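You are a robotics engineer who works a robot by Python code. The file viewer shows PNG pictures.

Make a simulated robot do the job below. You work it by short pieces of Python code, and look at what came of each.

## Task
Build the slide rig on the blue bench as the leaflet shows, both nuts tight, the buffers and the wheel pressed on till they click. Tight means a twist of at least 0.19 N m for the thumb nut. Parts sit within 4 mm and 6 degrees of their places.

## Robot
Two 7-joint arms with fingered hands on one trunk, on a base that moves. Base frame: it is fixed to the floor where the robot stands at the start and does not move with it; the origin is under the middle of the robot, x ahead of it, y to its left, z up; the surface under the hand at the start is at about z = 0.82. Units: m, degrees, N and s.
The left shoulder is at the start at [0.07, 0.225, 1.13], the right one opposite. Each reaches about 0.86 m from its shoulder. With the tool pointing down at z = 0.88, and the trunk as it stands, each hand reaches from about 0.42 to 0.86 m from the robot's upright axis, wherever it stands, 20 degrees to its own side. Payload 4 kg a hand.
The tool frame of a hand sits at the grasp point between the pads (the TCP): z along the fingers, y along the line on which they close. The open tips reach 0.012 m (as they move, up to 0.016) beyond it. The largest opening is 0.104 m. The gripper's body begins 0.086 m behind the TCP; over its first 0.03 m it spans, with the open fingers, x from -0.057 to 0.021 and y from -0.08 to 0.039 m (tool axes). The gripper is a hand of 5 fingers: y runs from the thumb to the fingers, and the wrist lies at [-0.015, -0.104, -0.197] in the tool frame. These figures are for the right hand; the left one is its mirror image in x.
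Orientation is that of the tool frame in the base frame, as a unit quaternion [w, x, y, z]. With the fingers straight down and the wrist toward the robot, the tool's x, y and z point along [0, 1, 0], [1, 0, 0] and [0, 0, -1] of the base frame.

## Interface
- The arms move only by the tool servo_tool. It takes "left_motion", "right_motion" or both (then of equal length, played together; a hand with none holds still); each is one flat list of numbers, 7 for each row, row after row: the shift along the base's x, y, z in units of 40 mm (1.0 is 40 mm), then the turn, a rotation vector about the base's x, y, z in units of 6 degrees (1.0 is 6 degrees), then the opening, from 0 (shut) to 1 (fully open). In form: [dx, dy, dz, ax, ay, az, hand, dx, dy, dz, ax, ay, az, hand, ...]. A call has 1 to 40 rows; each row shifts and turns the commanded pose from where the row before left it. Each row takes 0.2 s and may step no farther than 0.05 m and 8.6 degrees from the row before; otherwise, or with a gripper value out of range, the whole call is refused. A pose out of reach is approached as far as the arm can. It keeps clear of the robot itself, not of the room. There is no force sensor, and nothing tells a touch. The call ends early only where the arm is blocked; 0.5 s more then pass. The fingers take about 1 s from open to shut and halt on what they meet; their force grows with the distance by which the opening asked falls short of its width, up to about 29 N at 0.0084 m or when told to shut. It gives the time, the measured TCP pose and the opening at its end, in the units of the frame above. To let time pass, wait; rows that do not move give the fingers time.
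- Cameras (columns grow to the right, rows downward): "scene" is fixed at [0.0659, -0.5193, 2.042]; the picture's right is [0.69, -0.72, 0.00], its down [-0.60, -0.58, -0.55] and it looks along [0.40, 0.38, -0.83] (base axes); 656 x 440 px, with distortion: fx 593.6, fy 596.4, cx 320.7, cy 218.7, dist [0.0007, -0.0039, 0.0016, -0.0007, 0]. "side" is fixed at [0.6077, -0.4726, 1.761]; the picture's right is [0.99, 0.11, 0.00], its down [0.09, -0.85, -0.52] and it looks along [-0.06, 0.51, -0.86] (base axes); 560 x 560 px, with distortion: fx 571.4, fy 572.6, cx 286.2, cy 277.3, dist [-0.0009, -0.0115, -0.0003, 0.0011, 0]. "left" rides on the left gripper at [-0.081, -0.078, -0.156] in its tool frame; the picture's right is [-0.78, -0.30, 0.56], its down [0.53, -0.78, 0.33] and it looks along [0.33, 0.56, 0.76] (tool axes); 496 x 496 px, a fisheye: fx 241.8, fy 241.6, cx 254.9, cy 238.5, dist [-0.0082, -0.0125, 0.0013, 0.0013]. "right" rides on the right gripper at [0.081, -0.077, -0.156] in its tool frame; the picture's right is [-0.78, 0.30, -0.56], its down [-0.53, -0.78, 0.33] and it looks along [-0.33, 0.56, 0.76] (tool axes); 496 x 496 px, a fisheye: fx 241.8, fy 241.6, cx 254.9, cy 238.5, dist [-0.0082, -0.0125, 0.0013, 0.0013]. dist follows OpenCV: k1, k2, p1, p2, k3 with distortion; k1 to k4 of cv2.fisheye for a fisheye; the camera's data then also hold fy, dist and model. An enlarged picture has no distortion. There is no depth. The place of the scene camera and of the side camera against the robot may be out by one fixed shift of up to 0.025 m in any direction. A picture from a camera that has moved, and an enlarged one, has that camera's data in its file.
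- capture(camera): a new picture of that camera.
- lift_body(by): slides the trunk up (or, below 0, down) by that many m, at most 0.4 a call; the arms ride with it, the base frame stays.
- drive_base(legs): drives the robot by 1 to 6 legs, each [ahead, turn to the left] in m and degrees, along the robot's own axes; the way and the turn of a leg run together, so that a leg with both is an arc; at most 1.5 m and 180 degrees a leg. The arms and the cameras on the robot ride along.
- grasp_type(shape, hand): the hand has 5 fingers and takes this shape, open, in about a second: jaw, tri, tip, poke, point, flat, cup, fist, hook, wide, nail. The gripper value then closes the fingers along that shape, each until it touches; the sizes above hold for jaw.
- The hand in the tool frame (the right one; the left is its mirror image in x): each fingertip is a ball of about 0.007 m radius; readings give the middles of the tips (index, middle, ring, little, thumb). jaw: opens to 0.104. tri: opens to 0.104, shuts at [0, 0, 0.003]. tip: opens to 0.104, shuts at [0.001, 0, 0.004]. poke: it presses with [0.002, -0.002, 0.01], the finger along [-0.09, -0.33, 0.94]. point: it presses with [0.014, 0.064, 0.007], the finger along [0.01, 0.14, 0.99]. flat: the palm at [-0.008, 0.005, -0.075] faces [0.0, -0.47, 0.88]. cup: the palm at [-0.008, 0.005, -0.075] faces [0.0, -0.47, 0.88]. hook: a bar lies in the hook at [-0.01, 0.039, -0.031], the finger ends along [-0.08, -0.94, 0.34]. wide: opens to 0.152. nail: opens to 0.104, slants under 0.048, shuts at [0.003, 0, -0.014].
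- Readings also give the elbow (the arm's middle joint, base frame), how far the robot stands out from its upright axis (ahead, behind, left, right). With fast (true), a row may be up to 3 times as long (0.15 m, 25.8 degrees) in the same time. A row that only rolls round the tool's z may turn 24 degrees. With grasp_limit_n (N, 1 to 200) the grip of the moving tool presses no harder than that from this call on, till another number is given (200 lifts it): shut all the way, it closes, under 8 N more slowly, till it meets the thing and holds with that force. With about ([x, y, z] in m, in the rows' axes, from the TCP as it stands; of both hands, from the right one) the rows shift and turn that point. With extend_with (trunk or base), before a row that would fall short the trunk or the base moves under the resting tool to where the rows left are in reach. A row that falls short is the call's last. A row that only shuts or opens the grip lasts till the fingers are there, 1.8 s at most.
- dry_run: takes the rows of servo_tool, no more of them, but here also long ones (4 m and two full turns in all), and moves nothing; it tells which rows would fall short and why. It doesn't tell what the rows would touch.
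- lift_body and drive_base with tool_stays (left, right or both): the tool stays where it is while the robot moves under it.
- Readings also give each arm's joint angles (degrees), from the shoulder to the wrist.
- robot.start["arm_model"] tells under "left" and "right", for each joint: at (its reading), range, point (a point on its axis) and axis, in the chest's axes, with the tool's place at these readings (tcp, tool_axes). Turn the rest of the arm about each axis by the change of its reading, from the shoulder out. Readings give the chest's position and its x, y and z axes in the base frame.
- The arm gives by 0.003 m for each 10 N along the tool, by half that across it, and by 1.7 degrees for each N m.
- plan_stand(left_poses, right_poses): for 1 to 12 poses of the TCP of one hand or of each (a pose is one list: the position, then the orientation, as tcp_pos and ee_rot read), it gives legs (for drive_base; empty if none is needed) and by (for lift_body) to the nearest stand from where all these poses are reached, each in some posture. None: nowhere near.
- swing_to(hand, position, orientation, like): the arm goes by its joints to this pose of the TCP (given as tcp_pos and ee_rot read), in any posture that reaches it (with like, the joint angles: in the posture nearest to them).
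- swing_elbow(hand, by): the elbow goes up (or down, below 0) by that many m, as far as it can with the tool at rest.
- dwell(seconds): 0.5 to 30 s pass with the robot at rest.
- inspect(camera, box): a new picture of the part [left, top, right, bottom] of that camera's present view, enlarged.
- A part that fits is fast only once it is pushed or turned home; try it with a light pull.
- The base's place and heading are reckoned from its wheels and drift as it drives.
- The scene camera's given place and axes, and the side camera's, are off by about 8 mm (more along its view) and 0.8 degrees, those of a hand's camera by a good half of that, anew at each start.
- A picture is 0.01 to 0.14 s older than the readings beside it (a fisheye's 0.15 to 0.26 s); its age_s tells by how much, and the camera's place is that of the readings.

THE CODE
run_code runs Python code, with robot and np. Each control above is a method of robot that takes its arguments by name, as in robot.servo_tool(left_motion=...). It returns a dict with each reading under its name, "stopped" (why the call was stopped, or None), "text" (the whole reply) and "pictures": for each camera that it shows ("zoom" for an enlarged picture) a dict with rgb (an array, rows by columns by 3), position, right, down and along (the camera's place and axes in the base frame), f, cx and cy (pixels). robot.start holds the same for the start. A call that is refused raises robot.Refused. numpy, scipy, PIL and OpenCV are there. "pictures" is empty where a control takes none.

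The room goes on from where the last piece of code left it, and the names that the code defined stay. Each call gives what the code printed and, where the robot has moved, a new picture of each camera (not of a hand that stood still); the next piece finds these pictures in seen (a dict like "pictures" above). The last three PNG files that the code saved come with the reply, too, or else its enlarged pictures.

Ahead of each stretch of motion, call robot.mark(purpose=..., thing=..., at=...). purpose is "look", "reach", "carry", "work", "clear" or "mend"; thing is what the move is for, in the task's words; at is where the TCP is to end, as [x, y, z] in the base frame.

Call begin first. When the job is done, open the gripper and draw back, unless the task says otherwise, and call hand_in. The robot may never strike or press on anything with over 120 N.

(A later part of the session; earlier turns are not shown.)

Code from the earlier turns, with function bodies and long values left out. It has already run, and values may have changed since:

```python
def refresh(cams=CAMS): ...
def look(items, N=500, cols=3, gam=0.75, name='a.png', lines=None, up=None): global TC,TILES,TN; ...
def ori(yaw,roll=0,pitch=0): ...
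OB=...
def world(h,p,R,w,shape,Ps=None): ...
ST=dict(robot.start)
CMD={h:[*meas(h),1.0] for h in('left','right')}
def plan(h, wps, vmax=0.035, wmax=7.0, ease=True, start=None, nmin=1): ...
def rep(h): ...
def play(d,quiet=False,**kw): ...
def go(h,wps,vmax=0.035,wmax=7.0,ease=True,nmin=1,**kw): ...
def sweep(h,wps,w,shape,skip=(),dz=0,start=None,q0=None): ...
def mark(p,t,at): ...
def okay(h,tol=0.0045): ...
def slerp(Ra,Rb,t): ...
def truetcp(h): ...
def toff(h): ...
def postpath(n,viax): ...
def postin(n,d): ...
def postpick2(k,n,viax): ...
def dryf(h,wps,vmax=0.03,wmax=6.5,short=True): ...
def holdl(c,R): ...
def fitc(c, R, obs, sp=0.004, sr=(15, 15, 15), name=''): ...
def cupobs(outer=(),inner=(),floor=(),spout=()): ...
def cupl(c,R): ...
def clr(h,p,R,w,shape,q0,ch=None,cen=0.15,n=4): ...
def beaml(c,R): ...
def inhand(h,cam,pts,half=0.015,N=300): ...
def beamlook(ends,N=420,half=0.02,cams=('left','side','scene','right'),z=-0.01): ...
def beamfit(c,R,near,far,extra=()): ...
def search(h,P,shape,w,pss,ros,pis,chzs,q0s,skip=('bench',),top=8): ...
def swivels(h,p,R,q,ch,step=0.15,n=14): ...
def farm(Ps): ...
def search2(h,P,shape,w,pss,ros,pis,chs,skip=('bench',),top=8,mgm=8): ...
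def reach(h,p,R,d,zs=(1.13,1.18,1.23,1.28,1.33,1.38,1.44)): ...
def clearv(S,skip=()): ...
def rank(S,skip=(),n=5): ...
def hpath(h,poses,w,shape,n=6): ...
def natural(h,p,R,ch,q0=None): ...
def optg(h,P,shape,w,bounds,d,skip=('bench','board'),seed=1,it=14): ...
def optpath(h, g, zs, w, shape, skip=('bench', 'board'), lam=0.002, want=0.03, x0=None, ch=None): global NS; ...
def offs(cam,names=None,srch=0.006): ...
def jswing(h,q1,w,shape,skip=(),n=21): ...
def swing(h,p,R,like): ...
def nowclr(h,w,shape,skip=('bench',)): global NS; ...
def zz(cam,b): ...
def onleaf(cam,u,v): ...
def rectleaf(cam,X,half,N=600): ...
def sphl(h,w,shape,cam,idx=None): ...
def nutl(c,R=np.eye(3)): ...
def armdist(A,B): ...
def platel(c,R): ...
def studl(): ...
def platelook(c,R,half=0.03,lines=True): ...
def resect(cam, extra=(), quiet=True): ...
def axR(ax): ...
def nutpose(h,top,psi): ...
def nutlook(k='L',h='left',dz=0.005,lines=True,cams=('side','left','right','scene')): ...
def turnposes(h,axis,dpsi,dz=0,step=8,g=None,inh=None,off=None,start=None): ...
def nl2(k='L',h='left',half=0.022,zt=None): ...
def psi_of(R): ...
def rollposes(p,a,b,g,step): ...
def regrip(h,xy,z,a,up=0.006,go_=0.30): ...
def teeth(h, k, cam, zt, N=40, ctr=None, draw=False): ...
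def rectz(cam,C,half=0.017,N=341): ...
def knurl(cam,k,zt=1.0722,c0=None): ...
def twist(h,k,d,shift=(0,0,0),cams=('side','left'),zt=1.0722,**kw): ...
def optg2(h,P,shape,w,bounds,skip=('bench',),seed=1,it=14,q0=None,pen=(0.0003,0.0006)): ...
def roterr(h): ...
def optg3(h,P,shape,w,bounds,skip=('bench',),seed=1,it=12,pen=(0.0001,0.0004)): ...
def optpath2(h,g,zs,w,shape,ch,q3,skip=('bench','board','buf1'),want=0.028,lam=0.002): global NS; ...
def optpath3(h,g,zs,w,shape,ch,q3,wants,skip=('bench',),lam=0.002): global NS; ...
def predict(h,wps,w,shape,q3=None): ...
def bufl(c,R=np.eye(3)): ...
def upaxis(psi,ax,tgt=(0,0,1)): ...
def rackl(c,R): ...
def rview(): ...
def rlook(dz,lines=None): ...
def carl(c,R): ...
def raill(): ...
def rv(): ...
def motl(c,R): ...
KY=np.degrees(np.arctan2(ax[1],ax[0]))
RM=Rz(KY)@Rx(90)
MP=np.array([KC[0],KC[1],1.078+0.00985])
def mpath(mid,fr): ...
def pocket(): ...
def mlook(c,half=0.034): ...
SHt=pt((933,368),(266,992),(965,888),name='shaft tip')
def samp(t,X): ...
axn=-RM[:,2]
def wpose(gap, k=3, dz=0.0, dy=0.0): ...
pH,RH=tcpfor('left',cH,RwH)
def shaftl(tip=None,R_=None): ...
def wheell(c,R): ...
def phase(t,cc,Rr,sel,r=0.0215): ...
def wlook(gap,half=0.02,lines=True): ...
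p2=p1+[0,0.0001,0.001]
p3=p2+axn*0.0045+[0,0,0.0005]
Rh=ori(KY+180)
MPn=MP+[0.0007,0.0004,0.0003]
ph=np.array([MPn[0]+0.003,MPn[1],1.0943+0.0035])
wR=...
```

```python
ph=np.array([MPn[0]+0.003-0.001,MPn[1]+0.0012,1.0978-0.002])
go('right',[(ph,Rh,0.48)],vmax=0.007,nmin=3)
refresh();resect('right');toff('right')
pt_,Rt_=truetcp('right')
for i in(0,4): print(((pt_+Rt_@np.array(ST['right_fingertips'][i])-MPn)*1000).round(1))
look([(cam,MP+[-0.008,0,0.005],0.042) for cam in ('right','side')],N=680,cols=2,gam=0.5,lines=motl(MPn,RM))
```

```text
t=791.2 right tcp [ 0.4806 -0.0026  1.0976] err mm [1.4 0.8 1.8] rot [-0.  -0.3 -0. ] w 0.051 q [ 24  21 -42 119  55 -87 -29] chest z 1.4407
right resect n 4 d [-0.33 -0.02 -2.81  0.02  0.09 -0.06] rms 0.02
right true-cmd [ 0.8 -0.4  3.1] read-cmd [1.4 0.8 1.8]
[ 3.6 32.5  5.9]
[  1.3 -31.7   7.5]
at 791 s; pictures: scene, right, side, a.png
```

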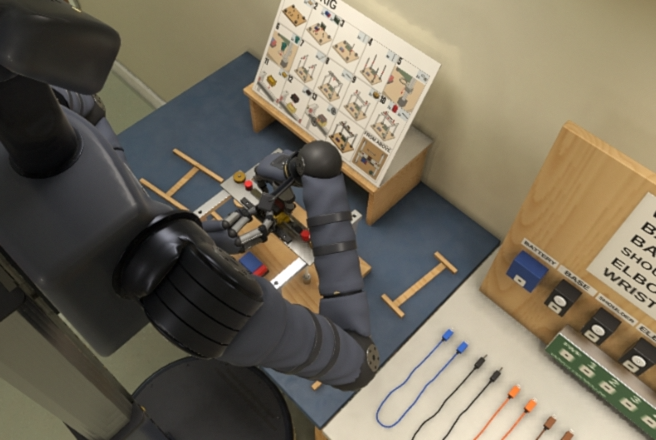

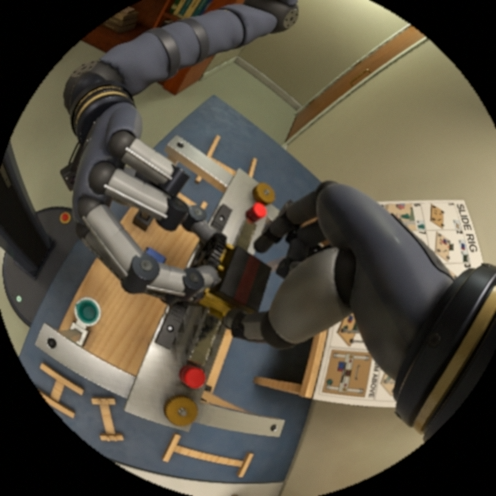

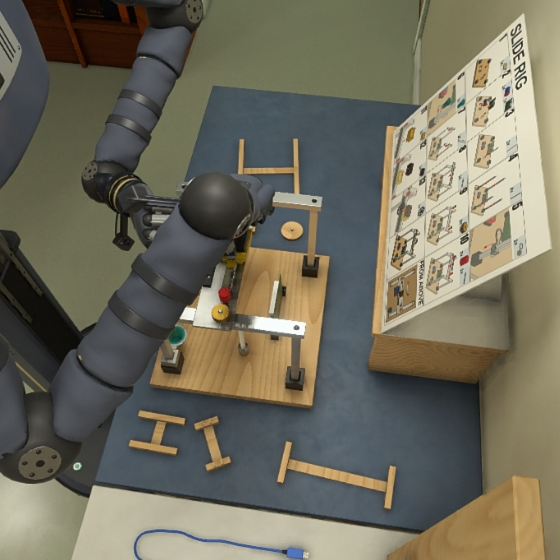

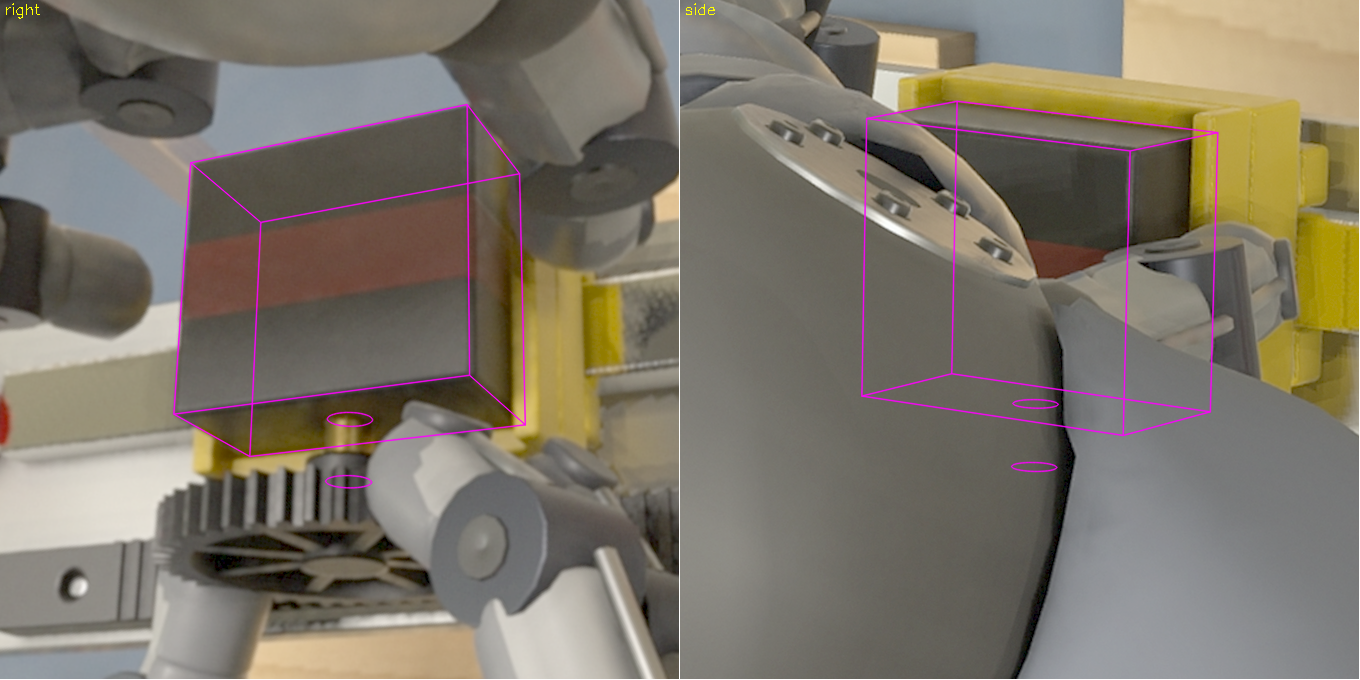

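```python
okay('right',0.005)
mark('work','motor',ph)
go('right',[(ph,Rh,0.0)],grasp_limit_n=18)
refresh();resect('right');toff('right');rep('left')
pt_,Rt_=truetcp('right')
for i in(0,4): print(((pt_+Rt_@np.array(ST['right_fingertips'][i])-MPn)*1000).round(1))
def plook(): look([('right',MP+[-0.012,0,0.003],0.036),('scene',MP+[-0.012,0,0.003],0.036),('side',MP+[-0.0,0,0.0],0.04),('left',MP+[-0.025,0,0.0],0.036)],N=680,cols=2,gam=0.5,lines=motl(MP,RM))
plook()
```

```text
t=792.7 right tcp [ 0.4807 -0.0026  1.0974] err mm [1.5 0.8 1.6] rot [ 0.1 -0.3 -0. ] w 0.0348 q [ 24  21 -42 119  55 -87 -29] chest z 1.4407
right resect n 4 d [-1.1   0.08 -1.75  0.04  0.06 -0.08] rms 0.03
right true-cmd [0.7 0.  1.5] read-cmd [1.5 0.8 1.6]
t=792.7 left tcp [ 0.4423 -0.0029  1.0886] err mm [2.3 1.7 0.3] rot [ 0.1  0.2 -0.1] w 0.0381 q [  30   31 -115  109   86   77 -135] chest z 1.4407
[ 2.  24.2  5.1]
[  2.2 -24.6   6.5]
at 793 s; pictures: scene, right, side, a.png
```

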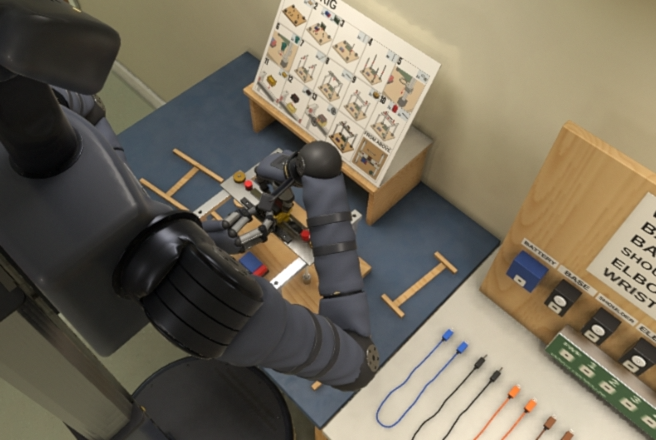

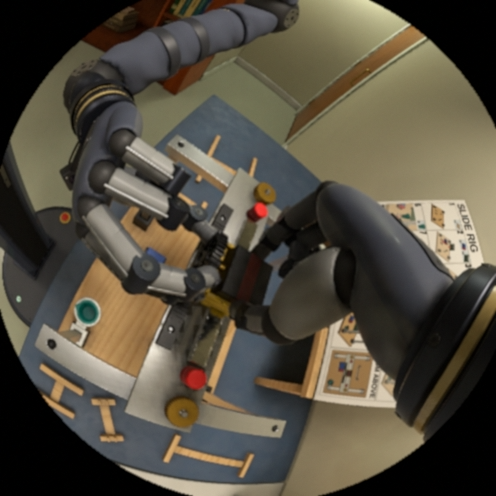

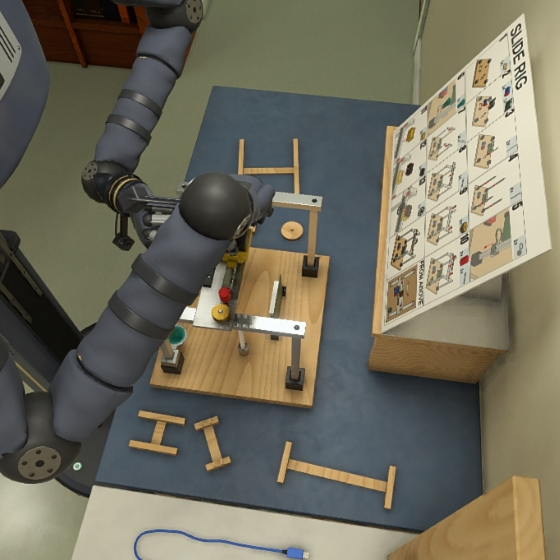

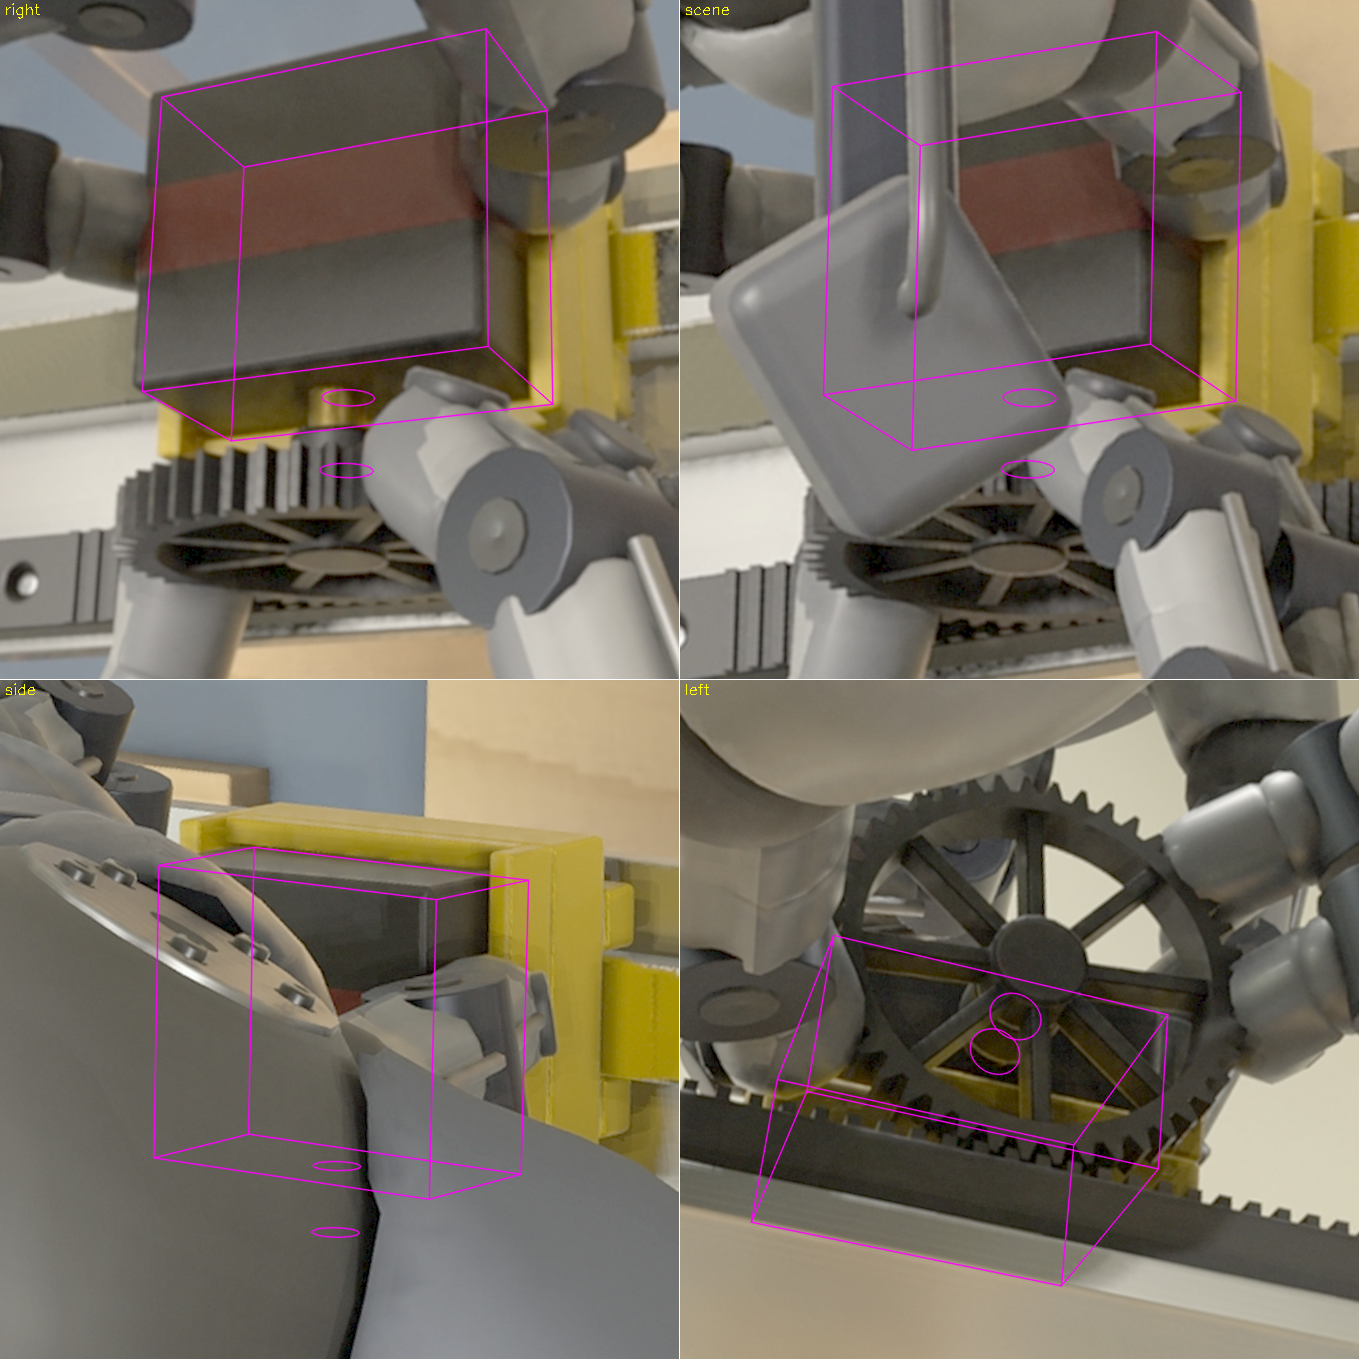

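```python
p4=p3+axn*0.005;ph2=ph-axn*0.0015
mark('work','wheel',p4)
play({'left':plan('left',[(p4,RH,0)],0.0015,nmin=4),'right':plan('right',[(ph2,Rh,0)],0.0015,nmin=4)},grasp_limit_n=20)
refresh();resect('right');resect('left');toff('right');toff('left');plook()
```

```text
t=794.0 left tcp [ 0.4459 -0.0029  1.0877] err mm [ 0.9  1.8 -0.6] rot [-0.1  0.2 -0.1] w 0.0336 q [  31   30 -116  108   87   78 -135] chest z 1.4412
t=794.0 right tcp [ 0.481  -0.0027  1.0977] err mm [3.3 0.7 1.9] rot [ 0.1 -0.5 -0. ] w 0.033 q [ 24  21 -42 119  55 -86 -29] chest z 1.4412
right resect n 4 d [-0.23  0.21 -1.87 -0.05  0.02  0.05] rms 0.02
left resect n 5 d [-0.27  0.2  -0.43 -0.08 -0.06 -0.02] rms 0.02
right true-cmd [2.6 0.1 1.8] read-cmd [3.3 0.7 1.9]
left true-cmd [0.4 1.3 0.2] read-cmd [ 0.9  1.8 -0.6]
at 794 s; pictures: scene, left, side, a.png
```

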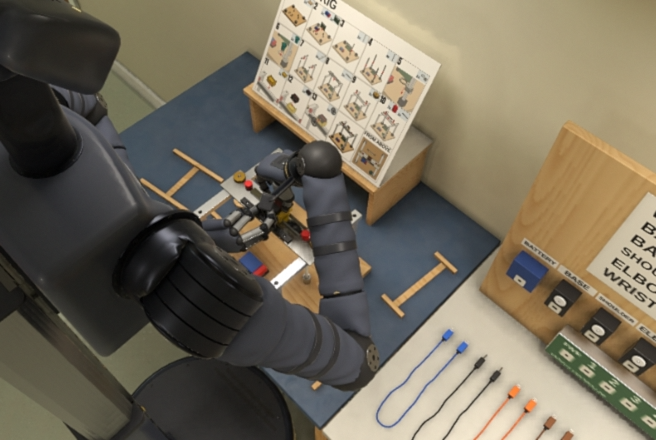

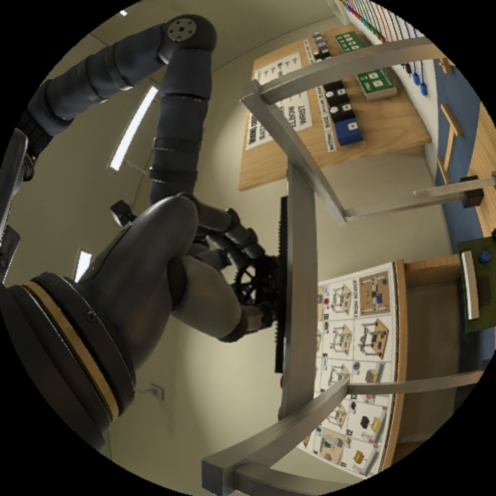

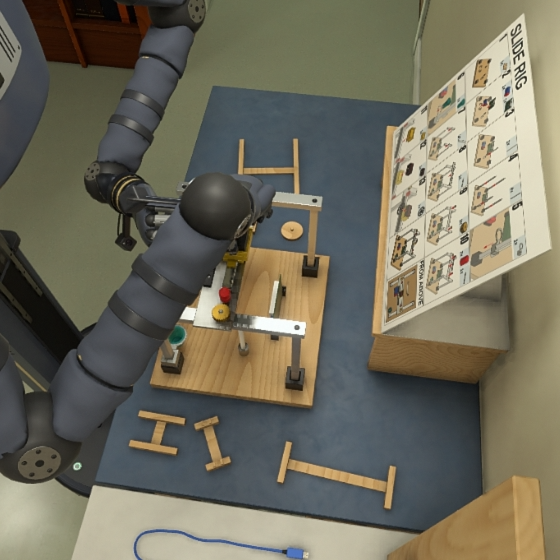

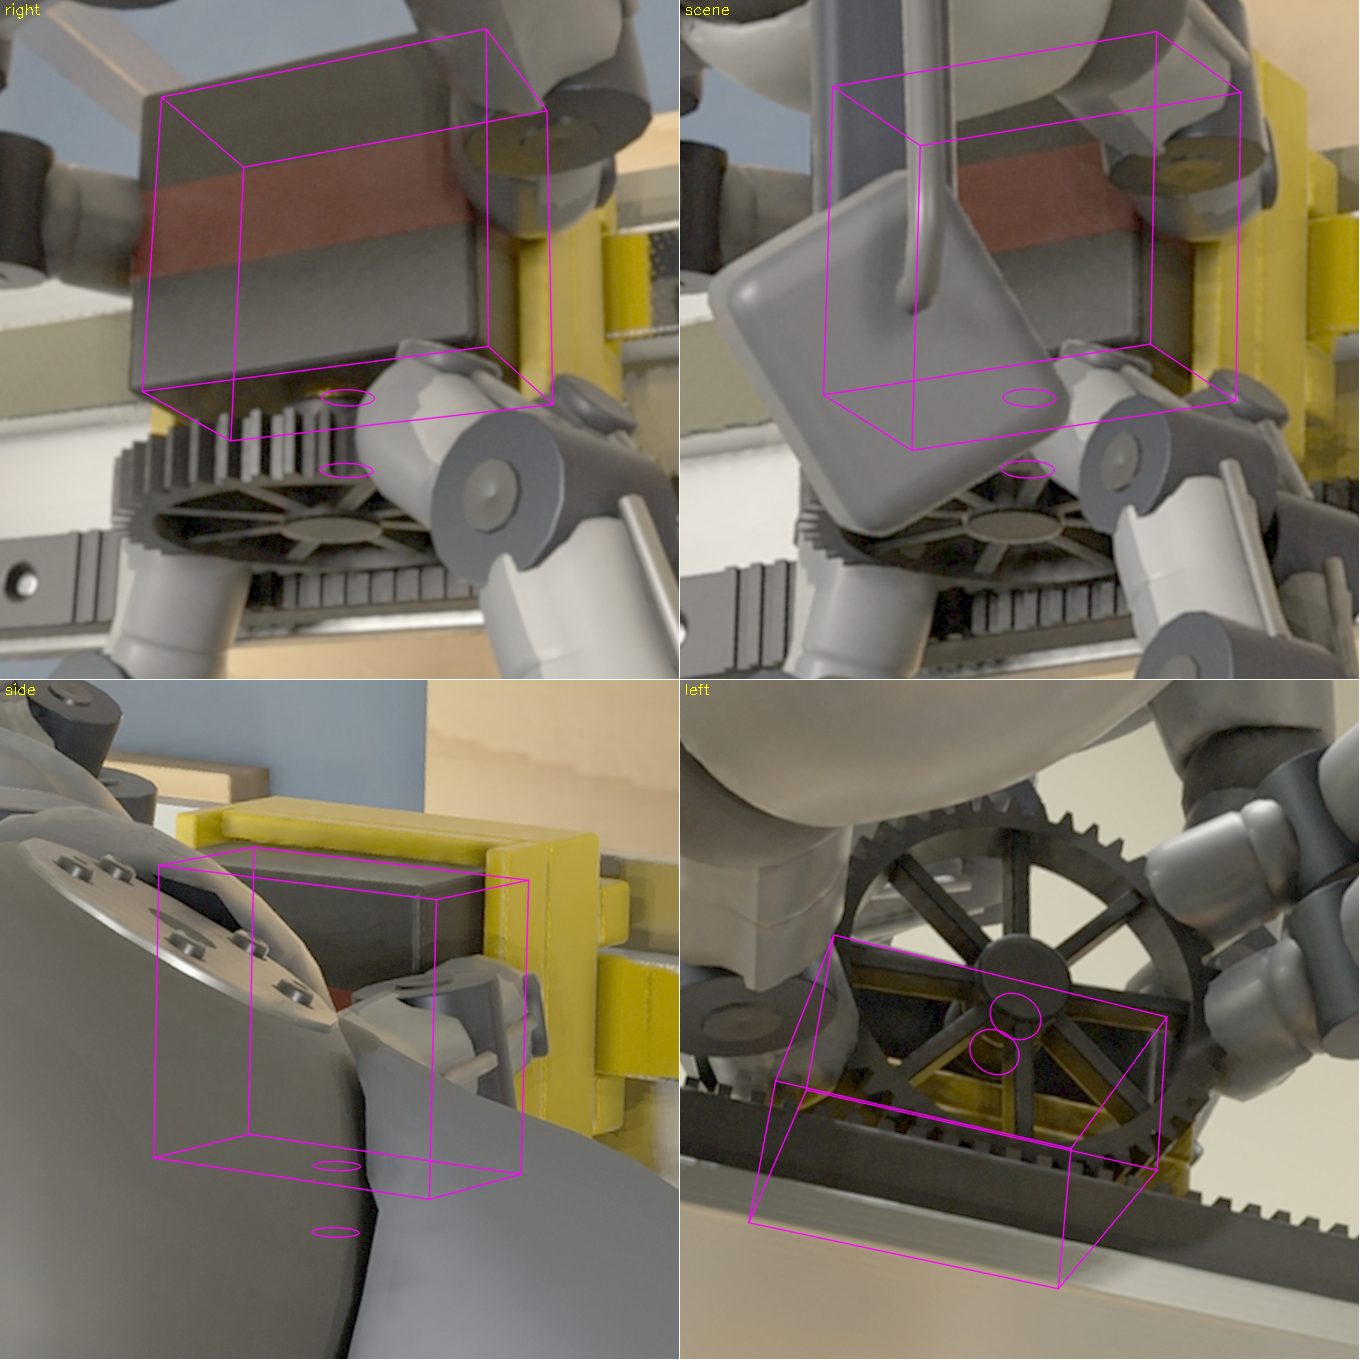

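```python
print(CMD)
print(axn,p4,ph2)
refresh();resect('right');resect('left')
print(toff('left'),toff('right'))
plook()
```

```text
{'left': [array([ 0.445 , -0.0047,  1.0883]), array([[ 0.0106, -0.0233,  0.9997],
       [ 0.4153, -0.9093, -0.0256],
       [ 0.9096,  0.4154, -0.    ]]), 0], 'right': [array([ 0.4777, -0.0034,  1.0958]), array([[-0.9997,  0.0256,  0.    ],
       [ 0.0256,  0.9997,  0.    ],
       [ 0.    ,  0.    , -1.    ]]), 0.0]}
[ 0.9997 -0.0256 -0.    ] [ 0.445  -0.0047  1.0883] [ 0.4777 -0.0034  1.0958]
right resect n 4 d [-0.23  0.22 -1.87 -0.05  0.02  0.05] rms 0.02
left resect n 5 d [-0.27  0.2  -0.43 -0.08 -0.06 -0.02] rms 0.02
left true-cmd [0.4 1.3 0.2] read-cmd [ 0.9  1.8 -0.6]
right true-cmd [2.6 0.1 1.8] read-cmd [3.3 0.7 1.9]
[0.0004 0.0013 0.0002] [0.0026 0.0001 0.0018]
at 794 s; pictures: a.png
```

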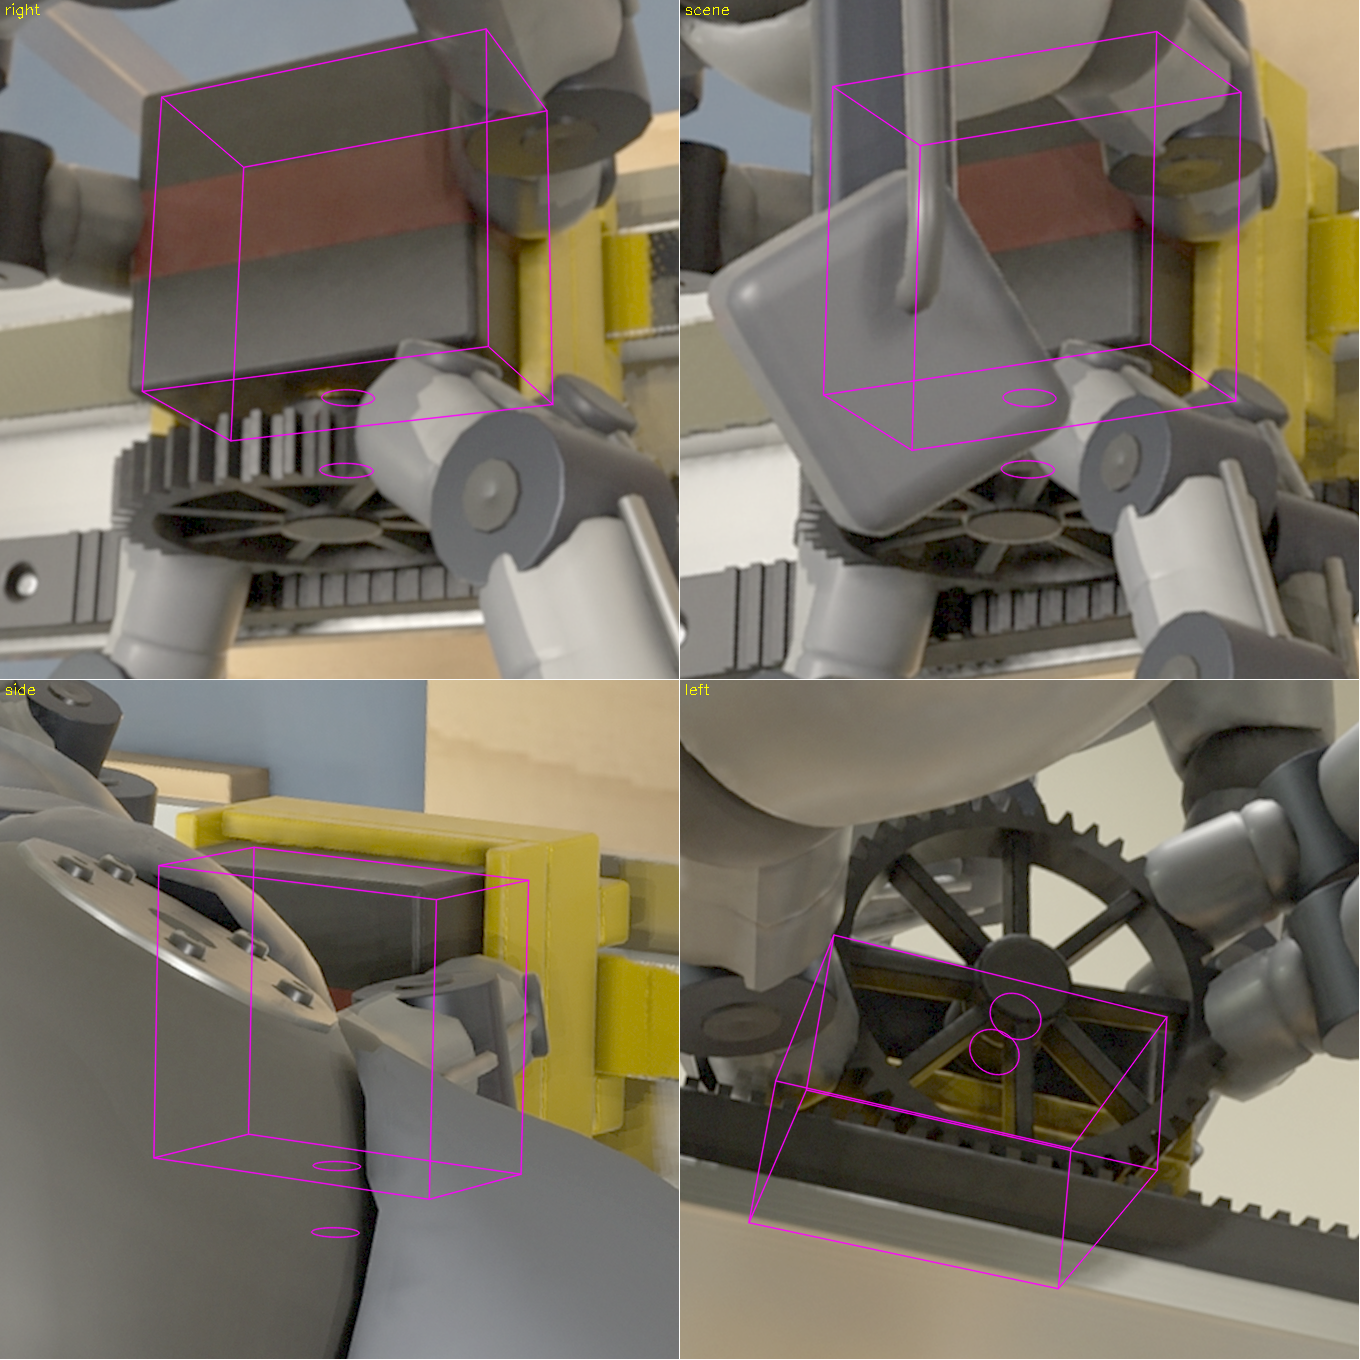

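```python
def hubzoom():
    look([('right',MP+[-0.021,0,0.002],0.014),('left',MP+[-0.022,0,0.0],0.014)],N=680,cols=2,gam=0.45)
hubzoom()
import shutil; shutil.copy('a.png','hub1.png')
mark('work','wheel',p4+axn*0.0035)
p5=p4+axn*0.0035; ph3=ph2-axn*0.0015
play({'left':plan('left',[(p5,None,0)],nmin=4),'right':plan('right',[(ph3,None,0)],nmin=4)},grasp_limit_n=20)
refresh();resect('right');resect('left')
toff('left');toff('right')
hubzoom(); shutil.copy('a.png','hub2.png')
plook()
```

```text
t=795.1 left tcp [ 0.4467 -0.004   1.0881] err mm [-1.8  0.8 -0.2] rot [-0.   0.3  0.2] w 0.0337 q [  32   30 -116  108   87   78 -134] chest z 1.4412
t=795.1 right tcp [ 0.4804 -0.0033  1.0975] err mm [4.2 0.1 1.7] rot [-0.1 -0.6 -0.3] w 0.0324 q [ 24  21 -42 119  54 -87 -29] chest z 1.4412
right resect n 5 d [-1.33  0.03 -0.88  0.06 -0.15  0.06] rms 0.16
left resect n 5 d [-0.33  0.13 -0.51 -0.06 -0.03  0.06] rms 0.02
left true-cmd [-1.5  0.9 -0.4] read-cmd [-1.8  0.8 -0.2]
right true-cmd [ 3.5 -0.1  3. ] read-cmd [4.2 0.1 1.7]
at 795 s; pictures: scene, side, hub1.png, hub2.png, a.png
```

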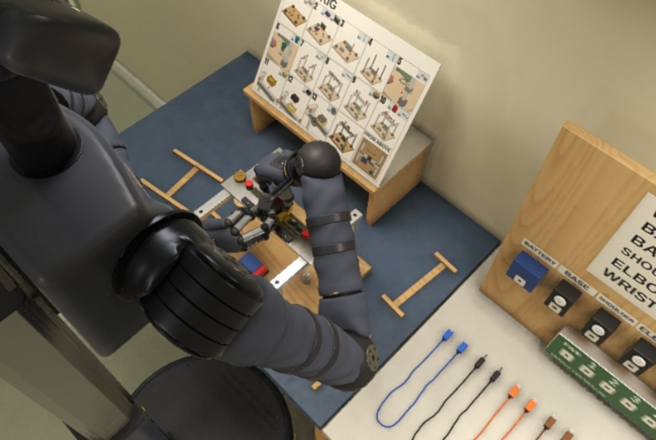

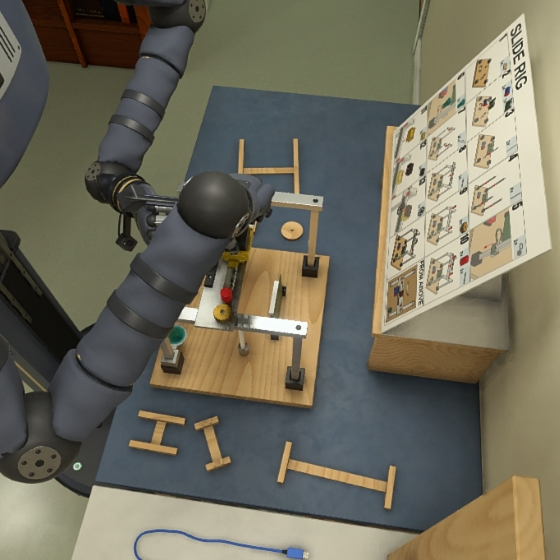

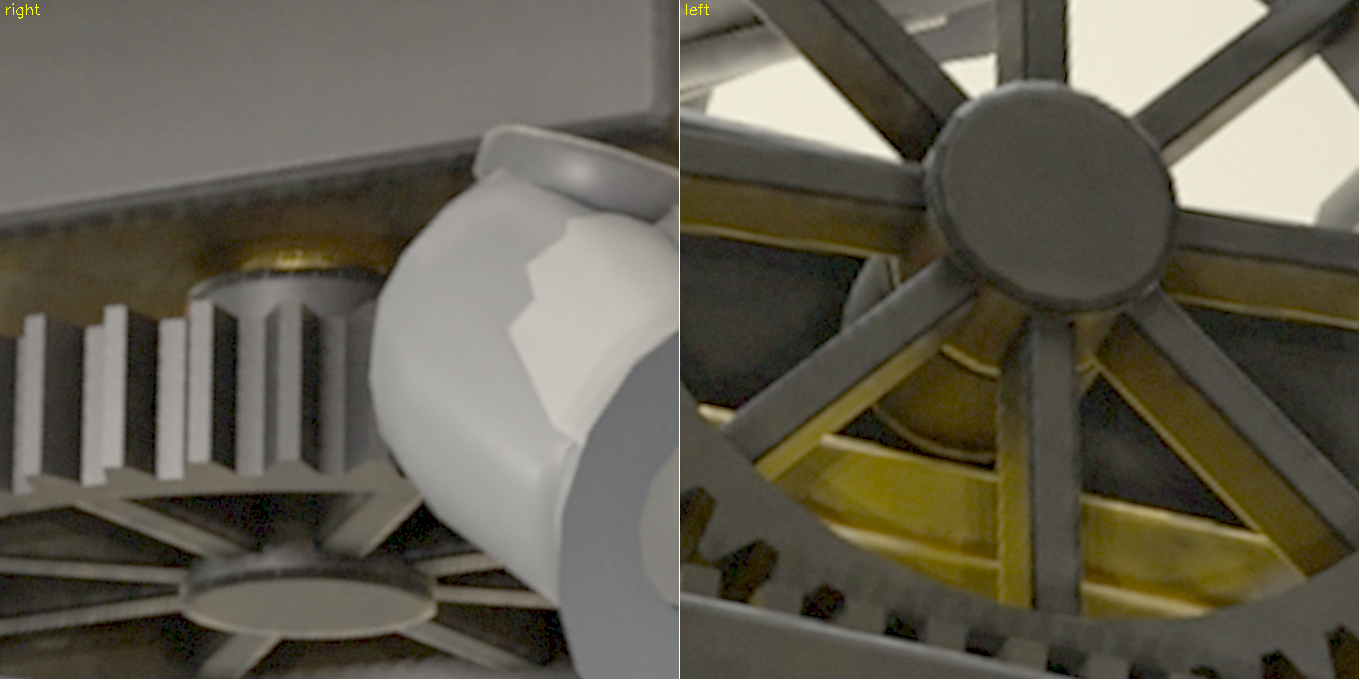

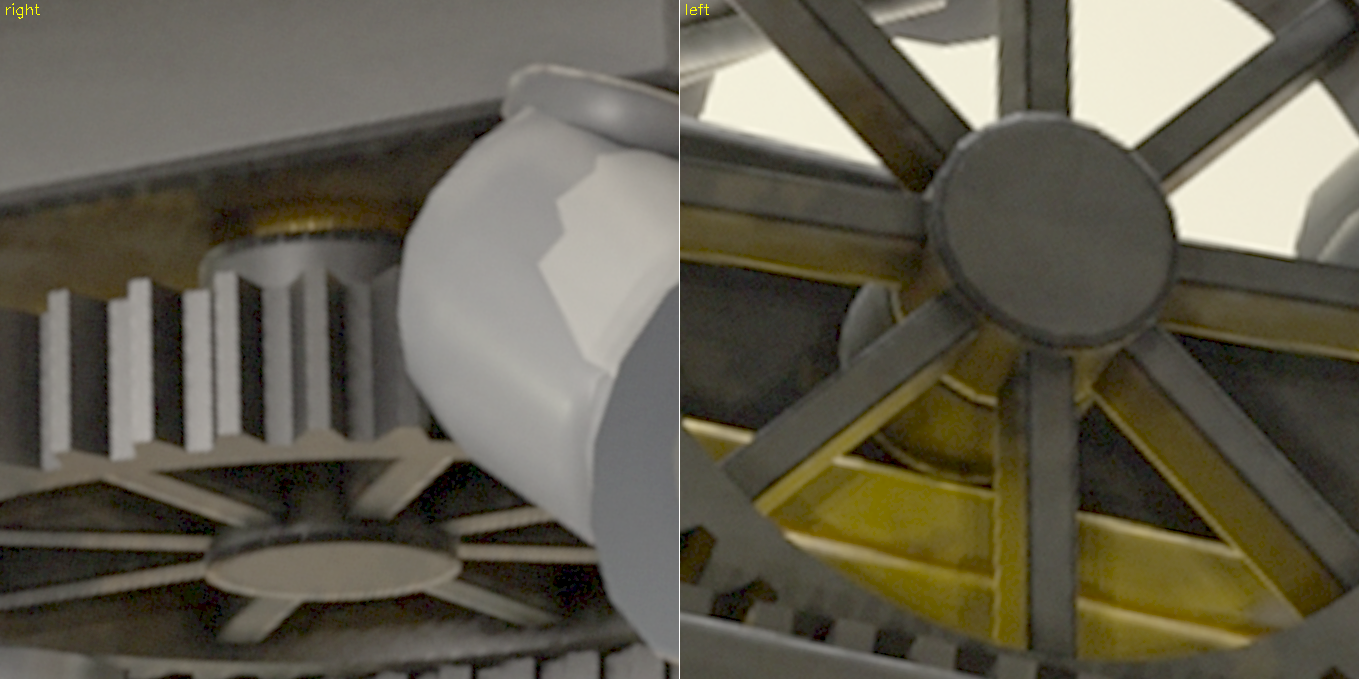

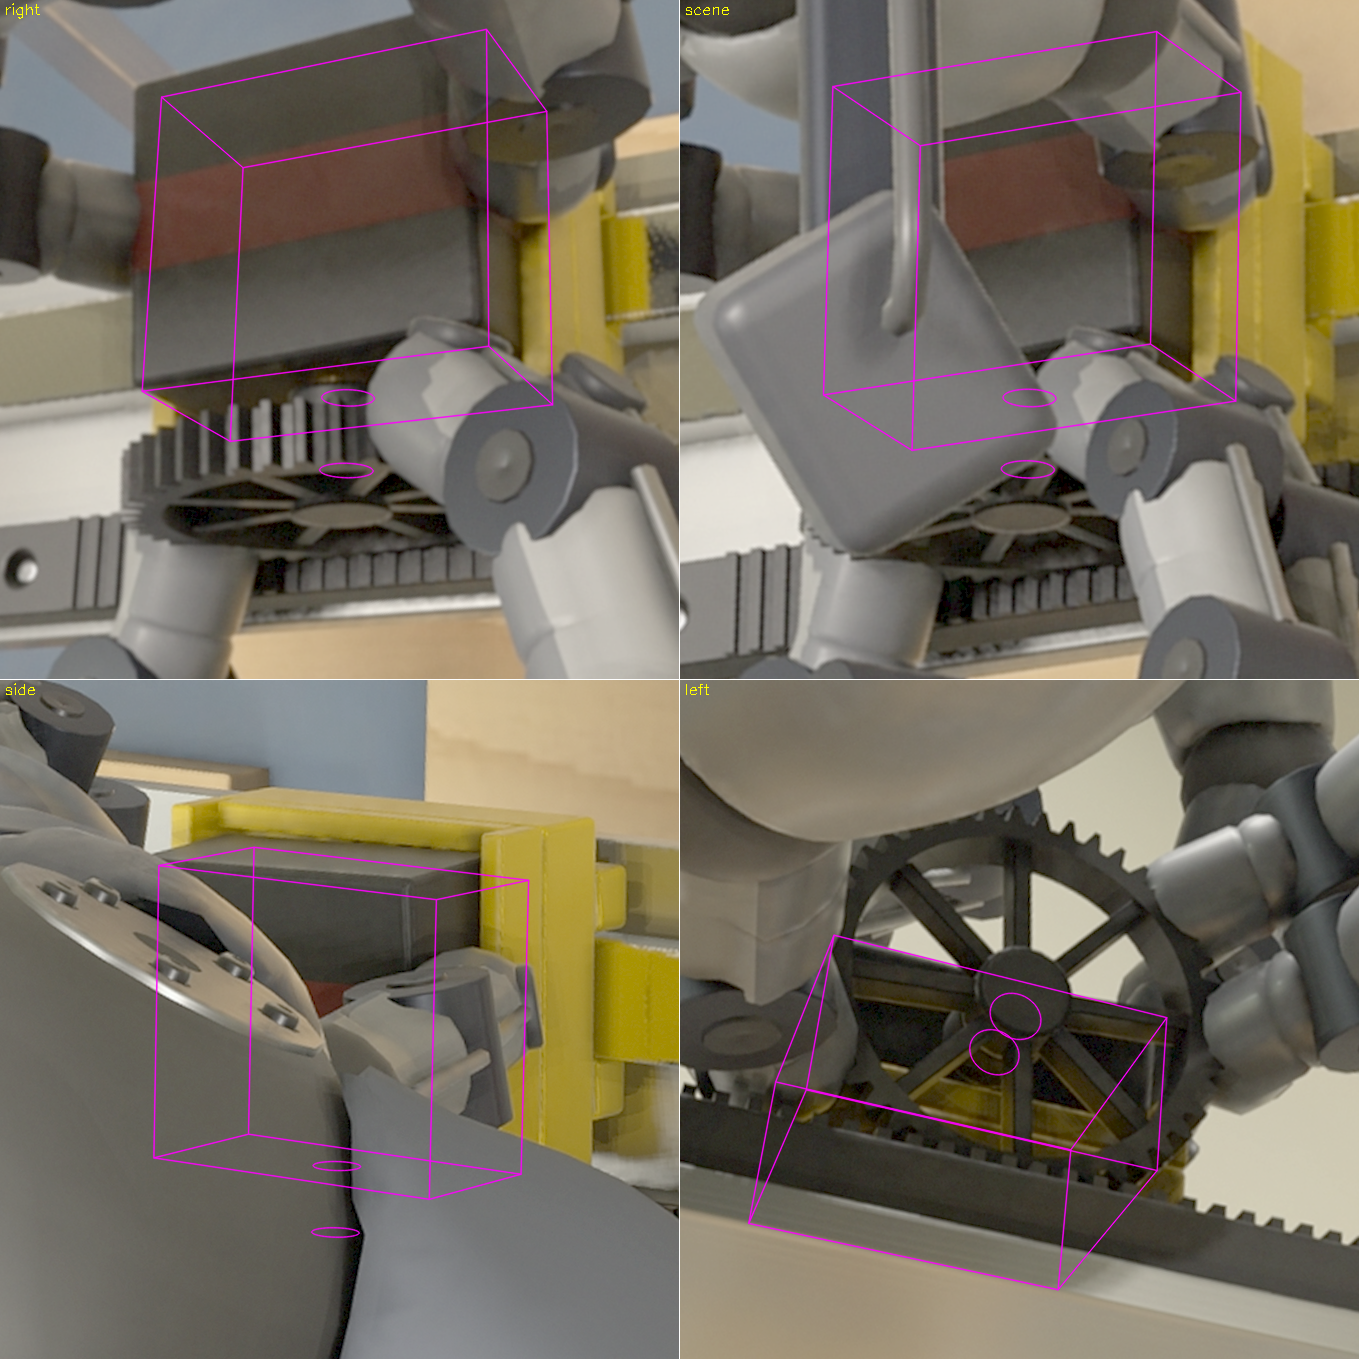

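```python
r=ST
print([k for k in ST.keys()])
look([('left',MP+[-0.022,0.022,-0.010],0.02),('left',MP+[-0.022,-0.022,0.004],0.022),('right',MP+[-0.022,0.022,-0.010],0.02),('right',MP+[-0.022,-0.020,0.004],0.022)],N=680,cols=2,gam=0.5)
```

```text
['stopped', 'text', 'time', 'left_tcp_pos', 'left_ee_rot', 'left_grip_width', 'left_shape', 'left_fingertips', 'left_joint angles', 'left_elbow', 'right_tcp_pos', 'right_ee_rot', 'right_grip_width', 'right_shape', 'right_fingertips', 'right_joint angles', 'right_elbow', 'trunk travel left (down, up)', 'robot x, y, heading', 'stands out', 'chest position', 'chest axes', 'pictures', 'arm_model', "right joints allow a turn about the tool's z of", "left joints allow a turn about the tool's z of"]
at 795 s; pictures: a.png
```

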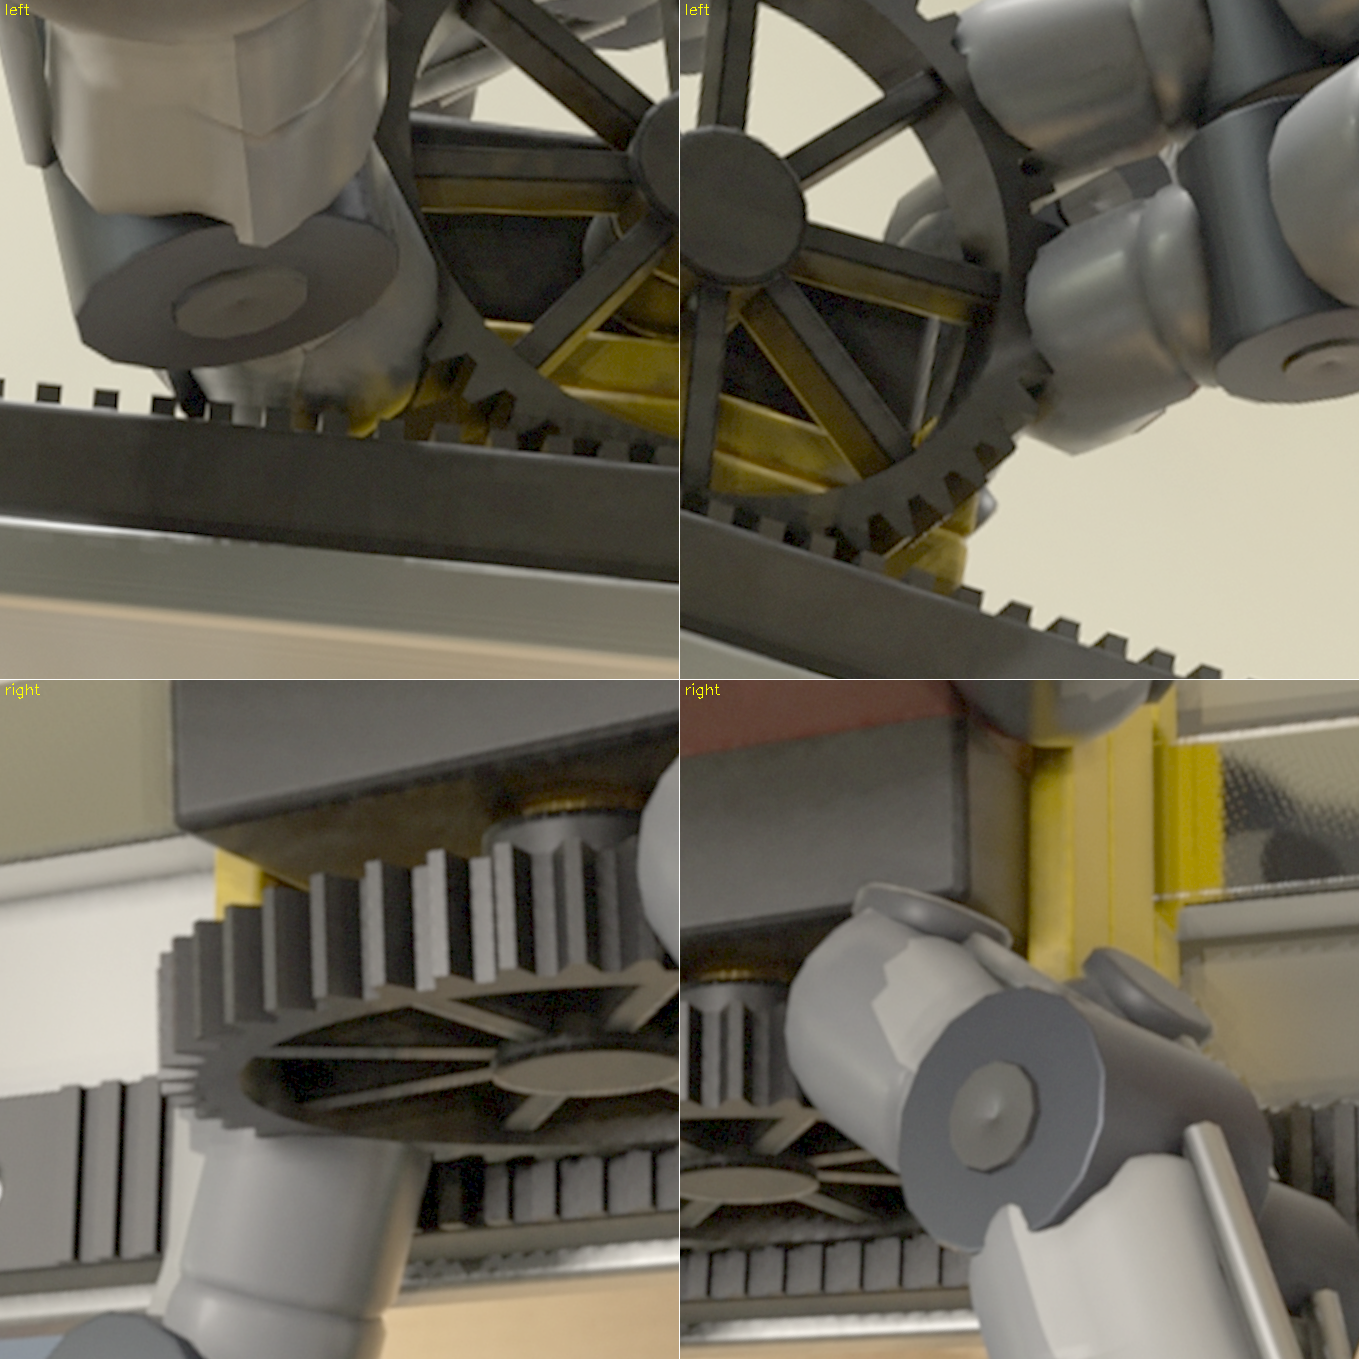

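```python
mark('work','wheel',p5+axn*0.002)
p6=p5+axn*0.002; ph4=ph3-axn*0.001
play({'left':plan('left',[(p6,None,0)],nmin=3),'right':plan('right',[(ph4,None,0)],nmin=3)},grasp_limit_n=20)
refresh();resect('right');resect('left')
toff('left');toff('right')
hubzoom(); shutil.copy('a.png','hub3.png')
plook()
```

```text
t=796.1 left tcp [ 0.4479 -0.0027  1.087 ] err mm [-2.6  2.2 -1.3] rot [ 0.   0.4 -0.1] w 0.0342 q [  32   30 -116  108   87   78 -134] chest z 1.4412
t=796.1 right tcp [ 0.4807 -0.0032  1.0975] err mm [5.5 0.1 1.7] rot [-0.  -0.8 -0.3] w 0.0322 q [ 24  21 -42 119  54 -86 -29] chest z 1.4412
right resect n 5 d [-0.95 -0.02 -0.72  0.05 -0.19  0.07] rms 0.17
left resect n 5 d [ 0.23 -0.41  0.08  0.04  0.01 -0.1 ] rms 0.02
left true-cmd [-2.8  1.5 -0.6] read-cmd [-2.6  2.2 -1.3]
right true-cmd [5.1 0.1 3. ] read-cmd [5.5 0.1 1.7]
at 796 s; pictures: scene, side, hub3.png, a.png
```

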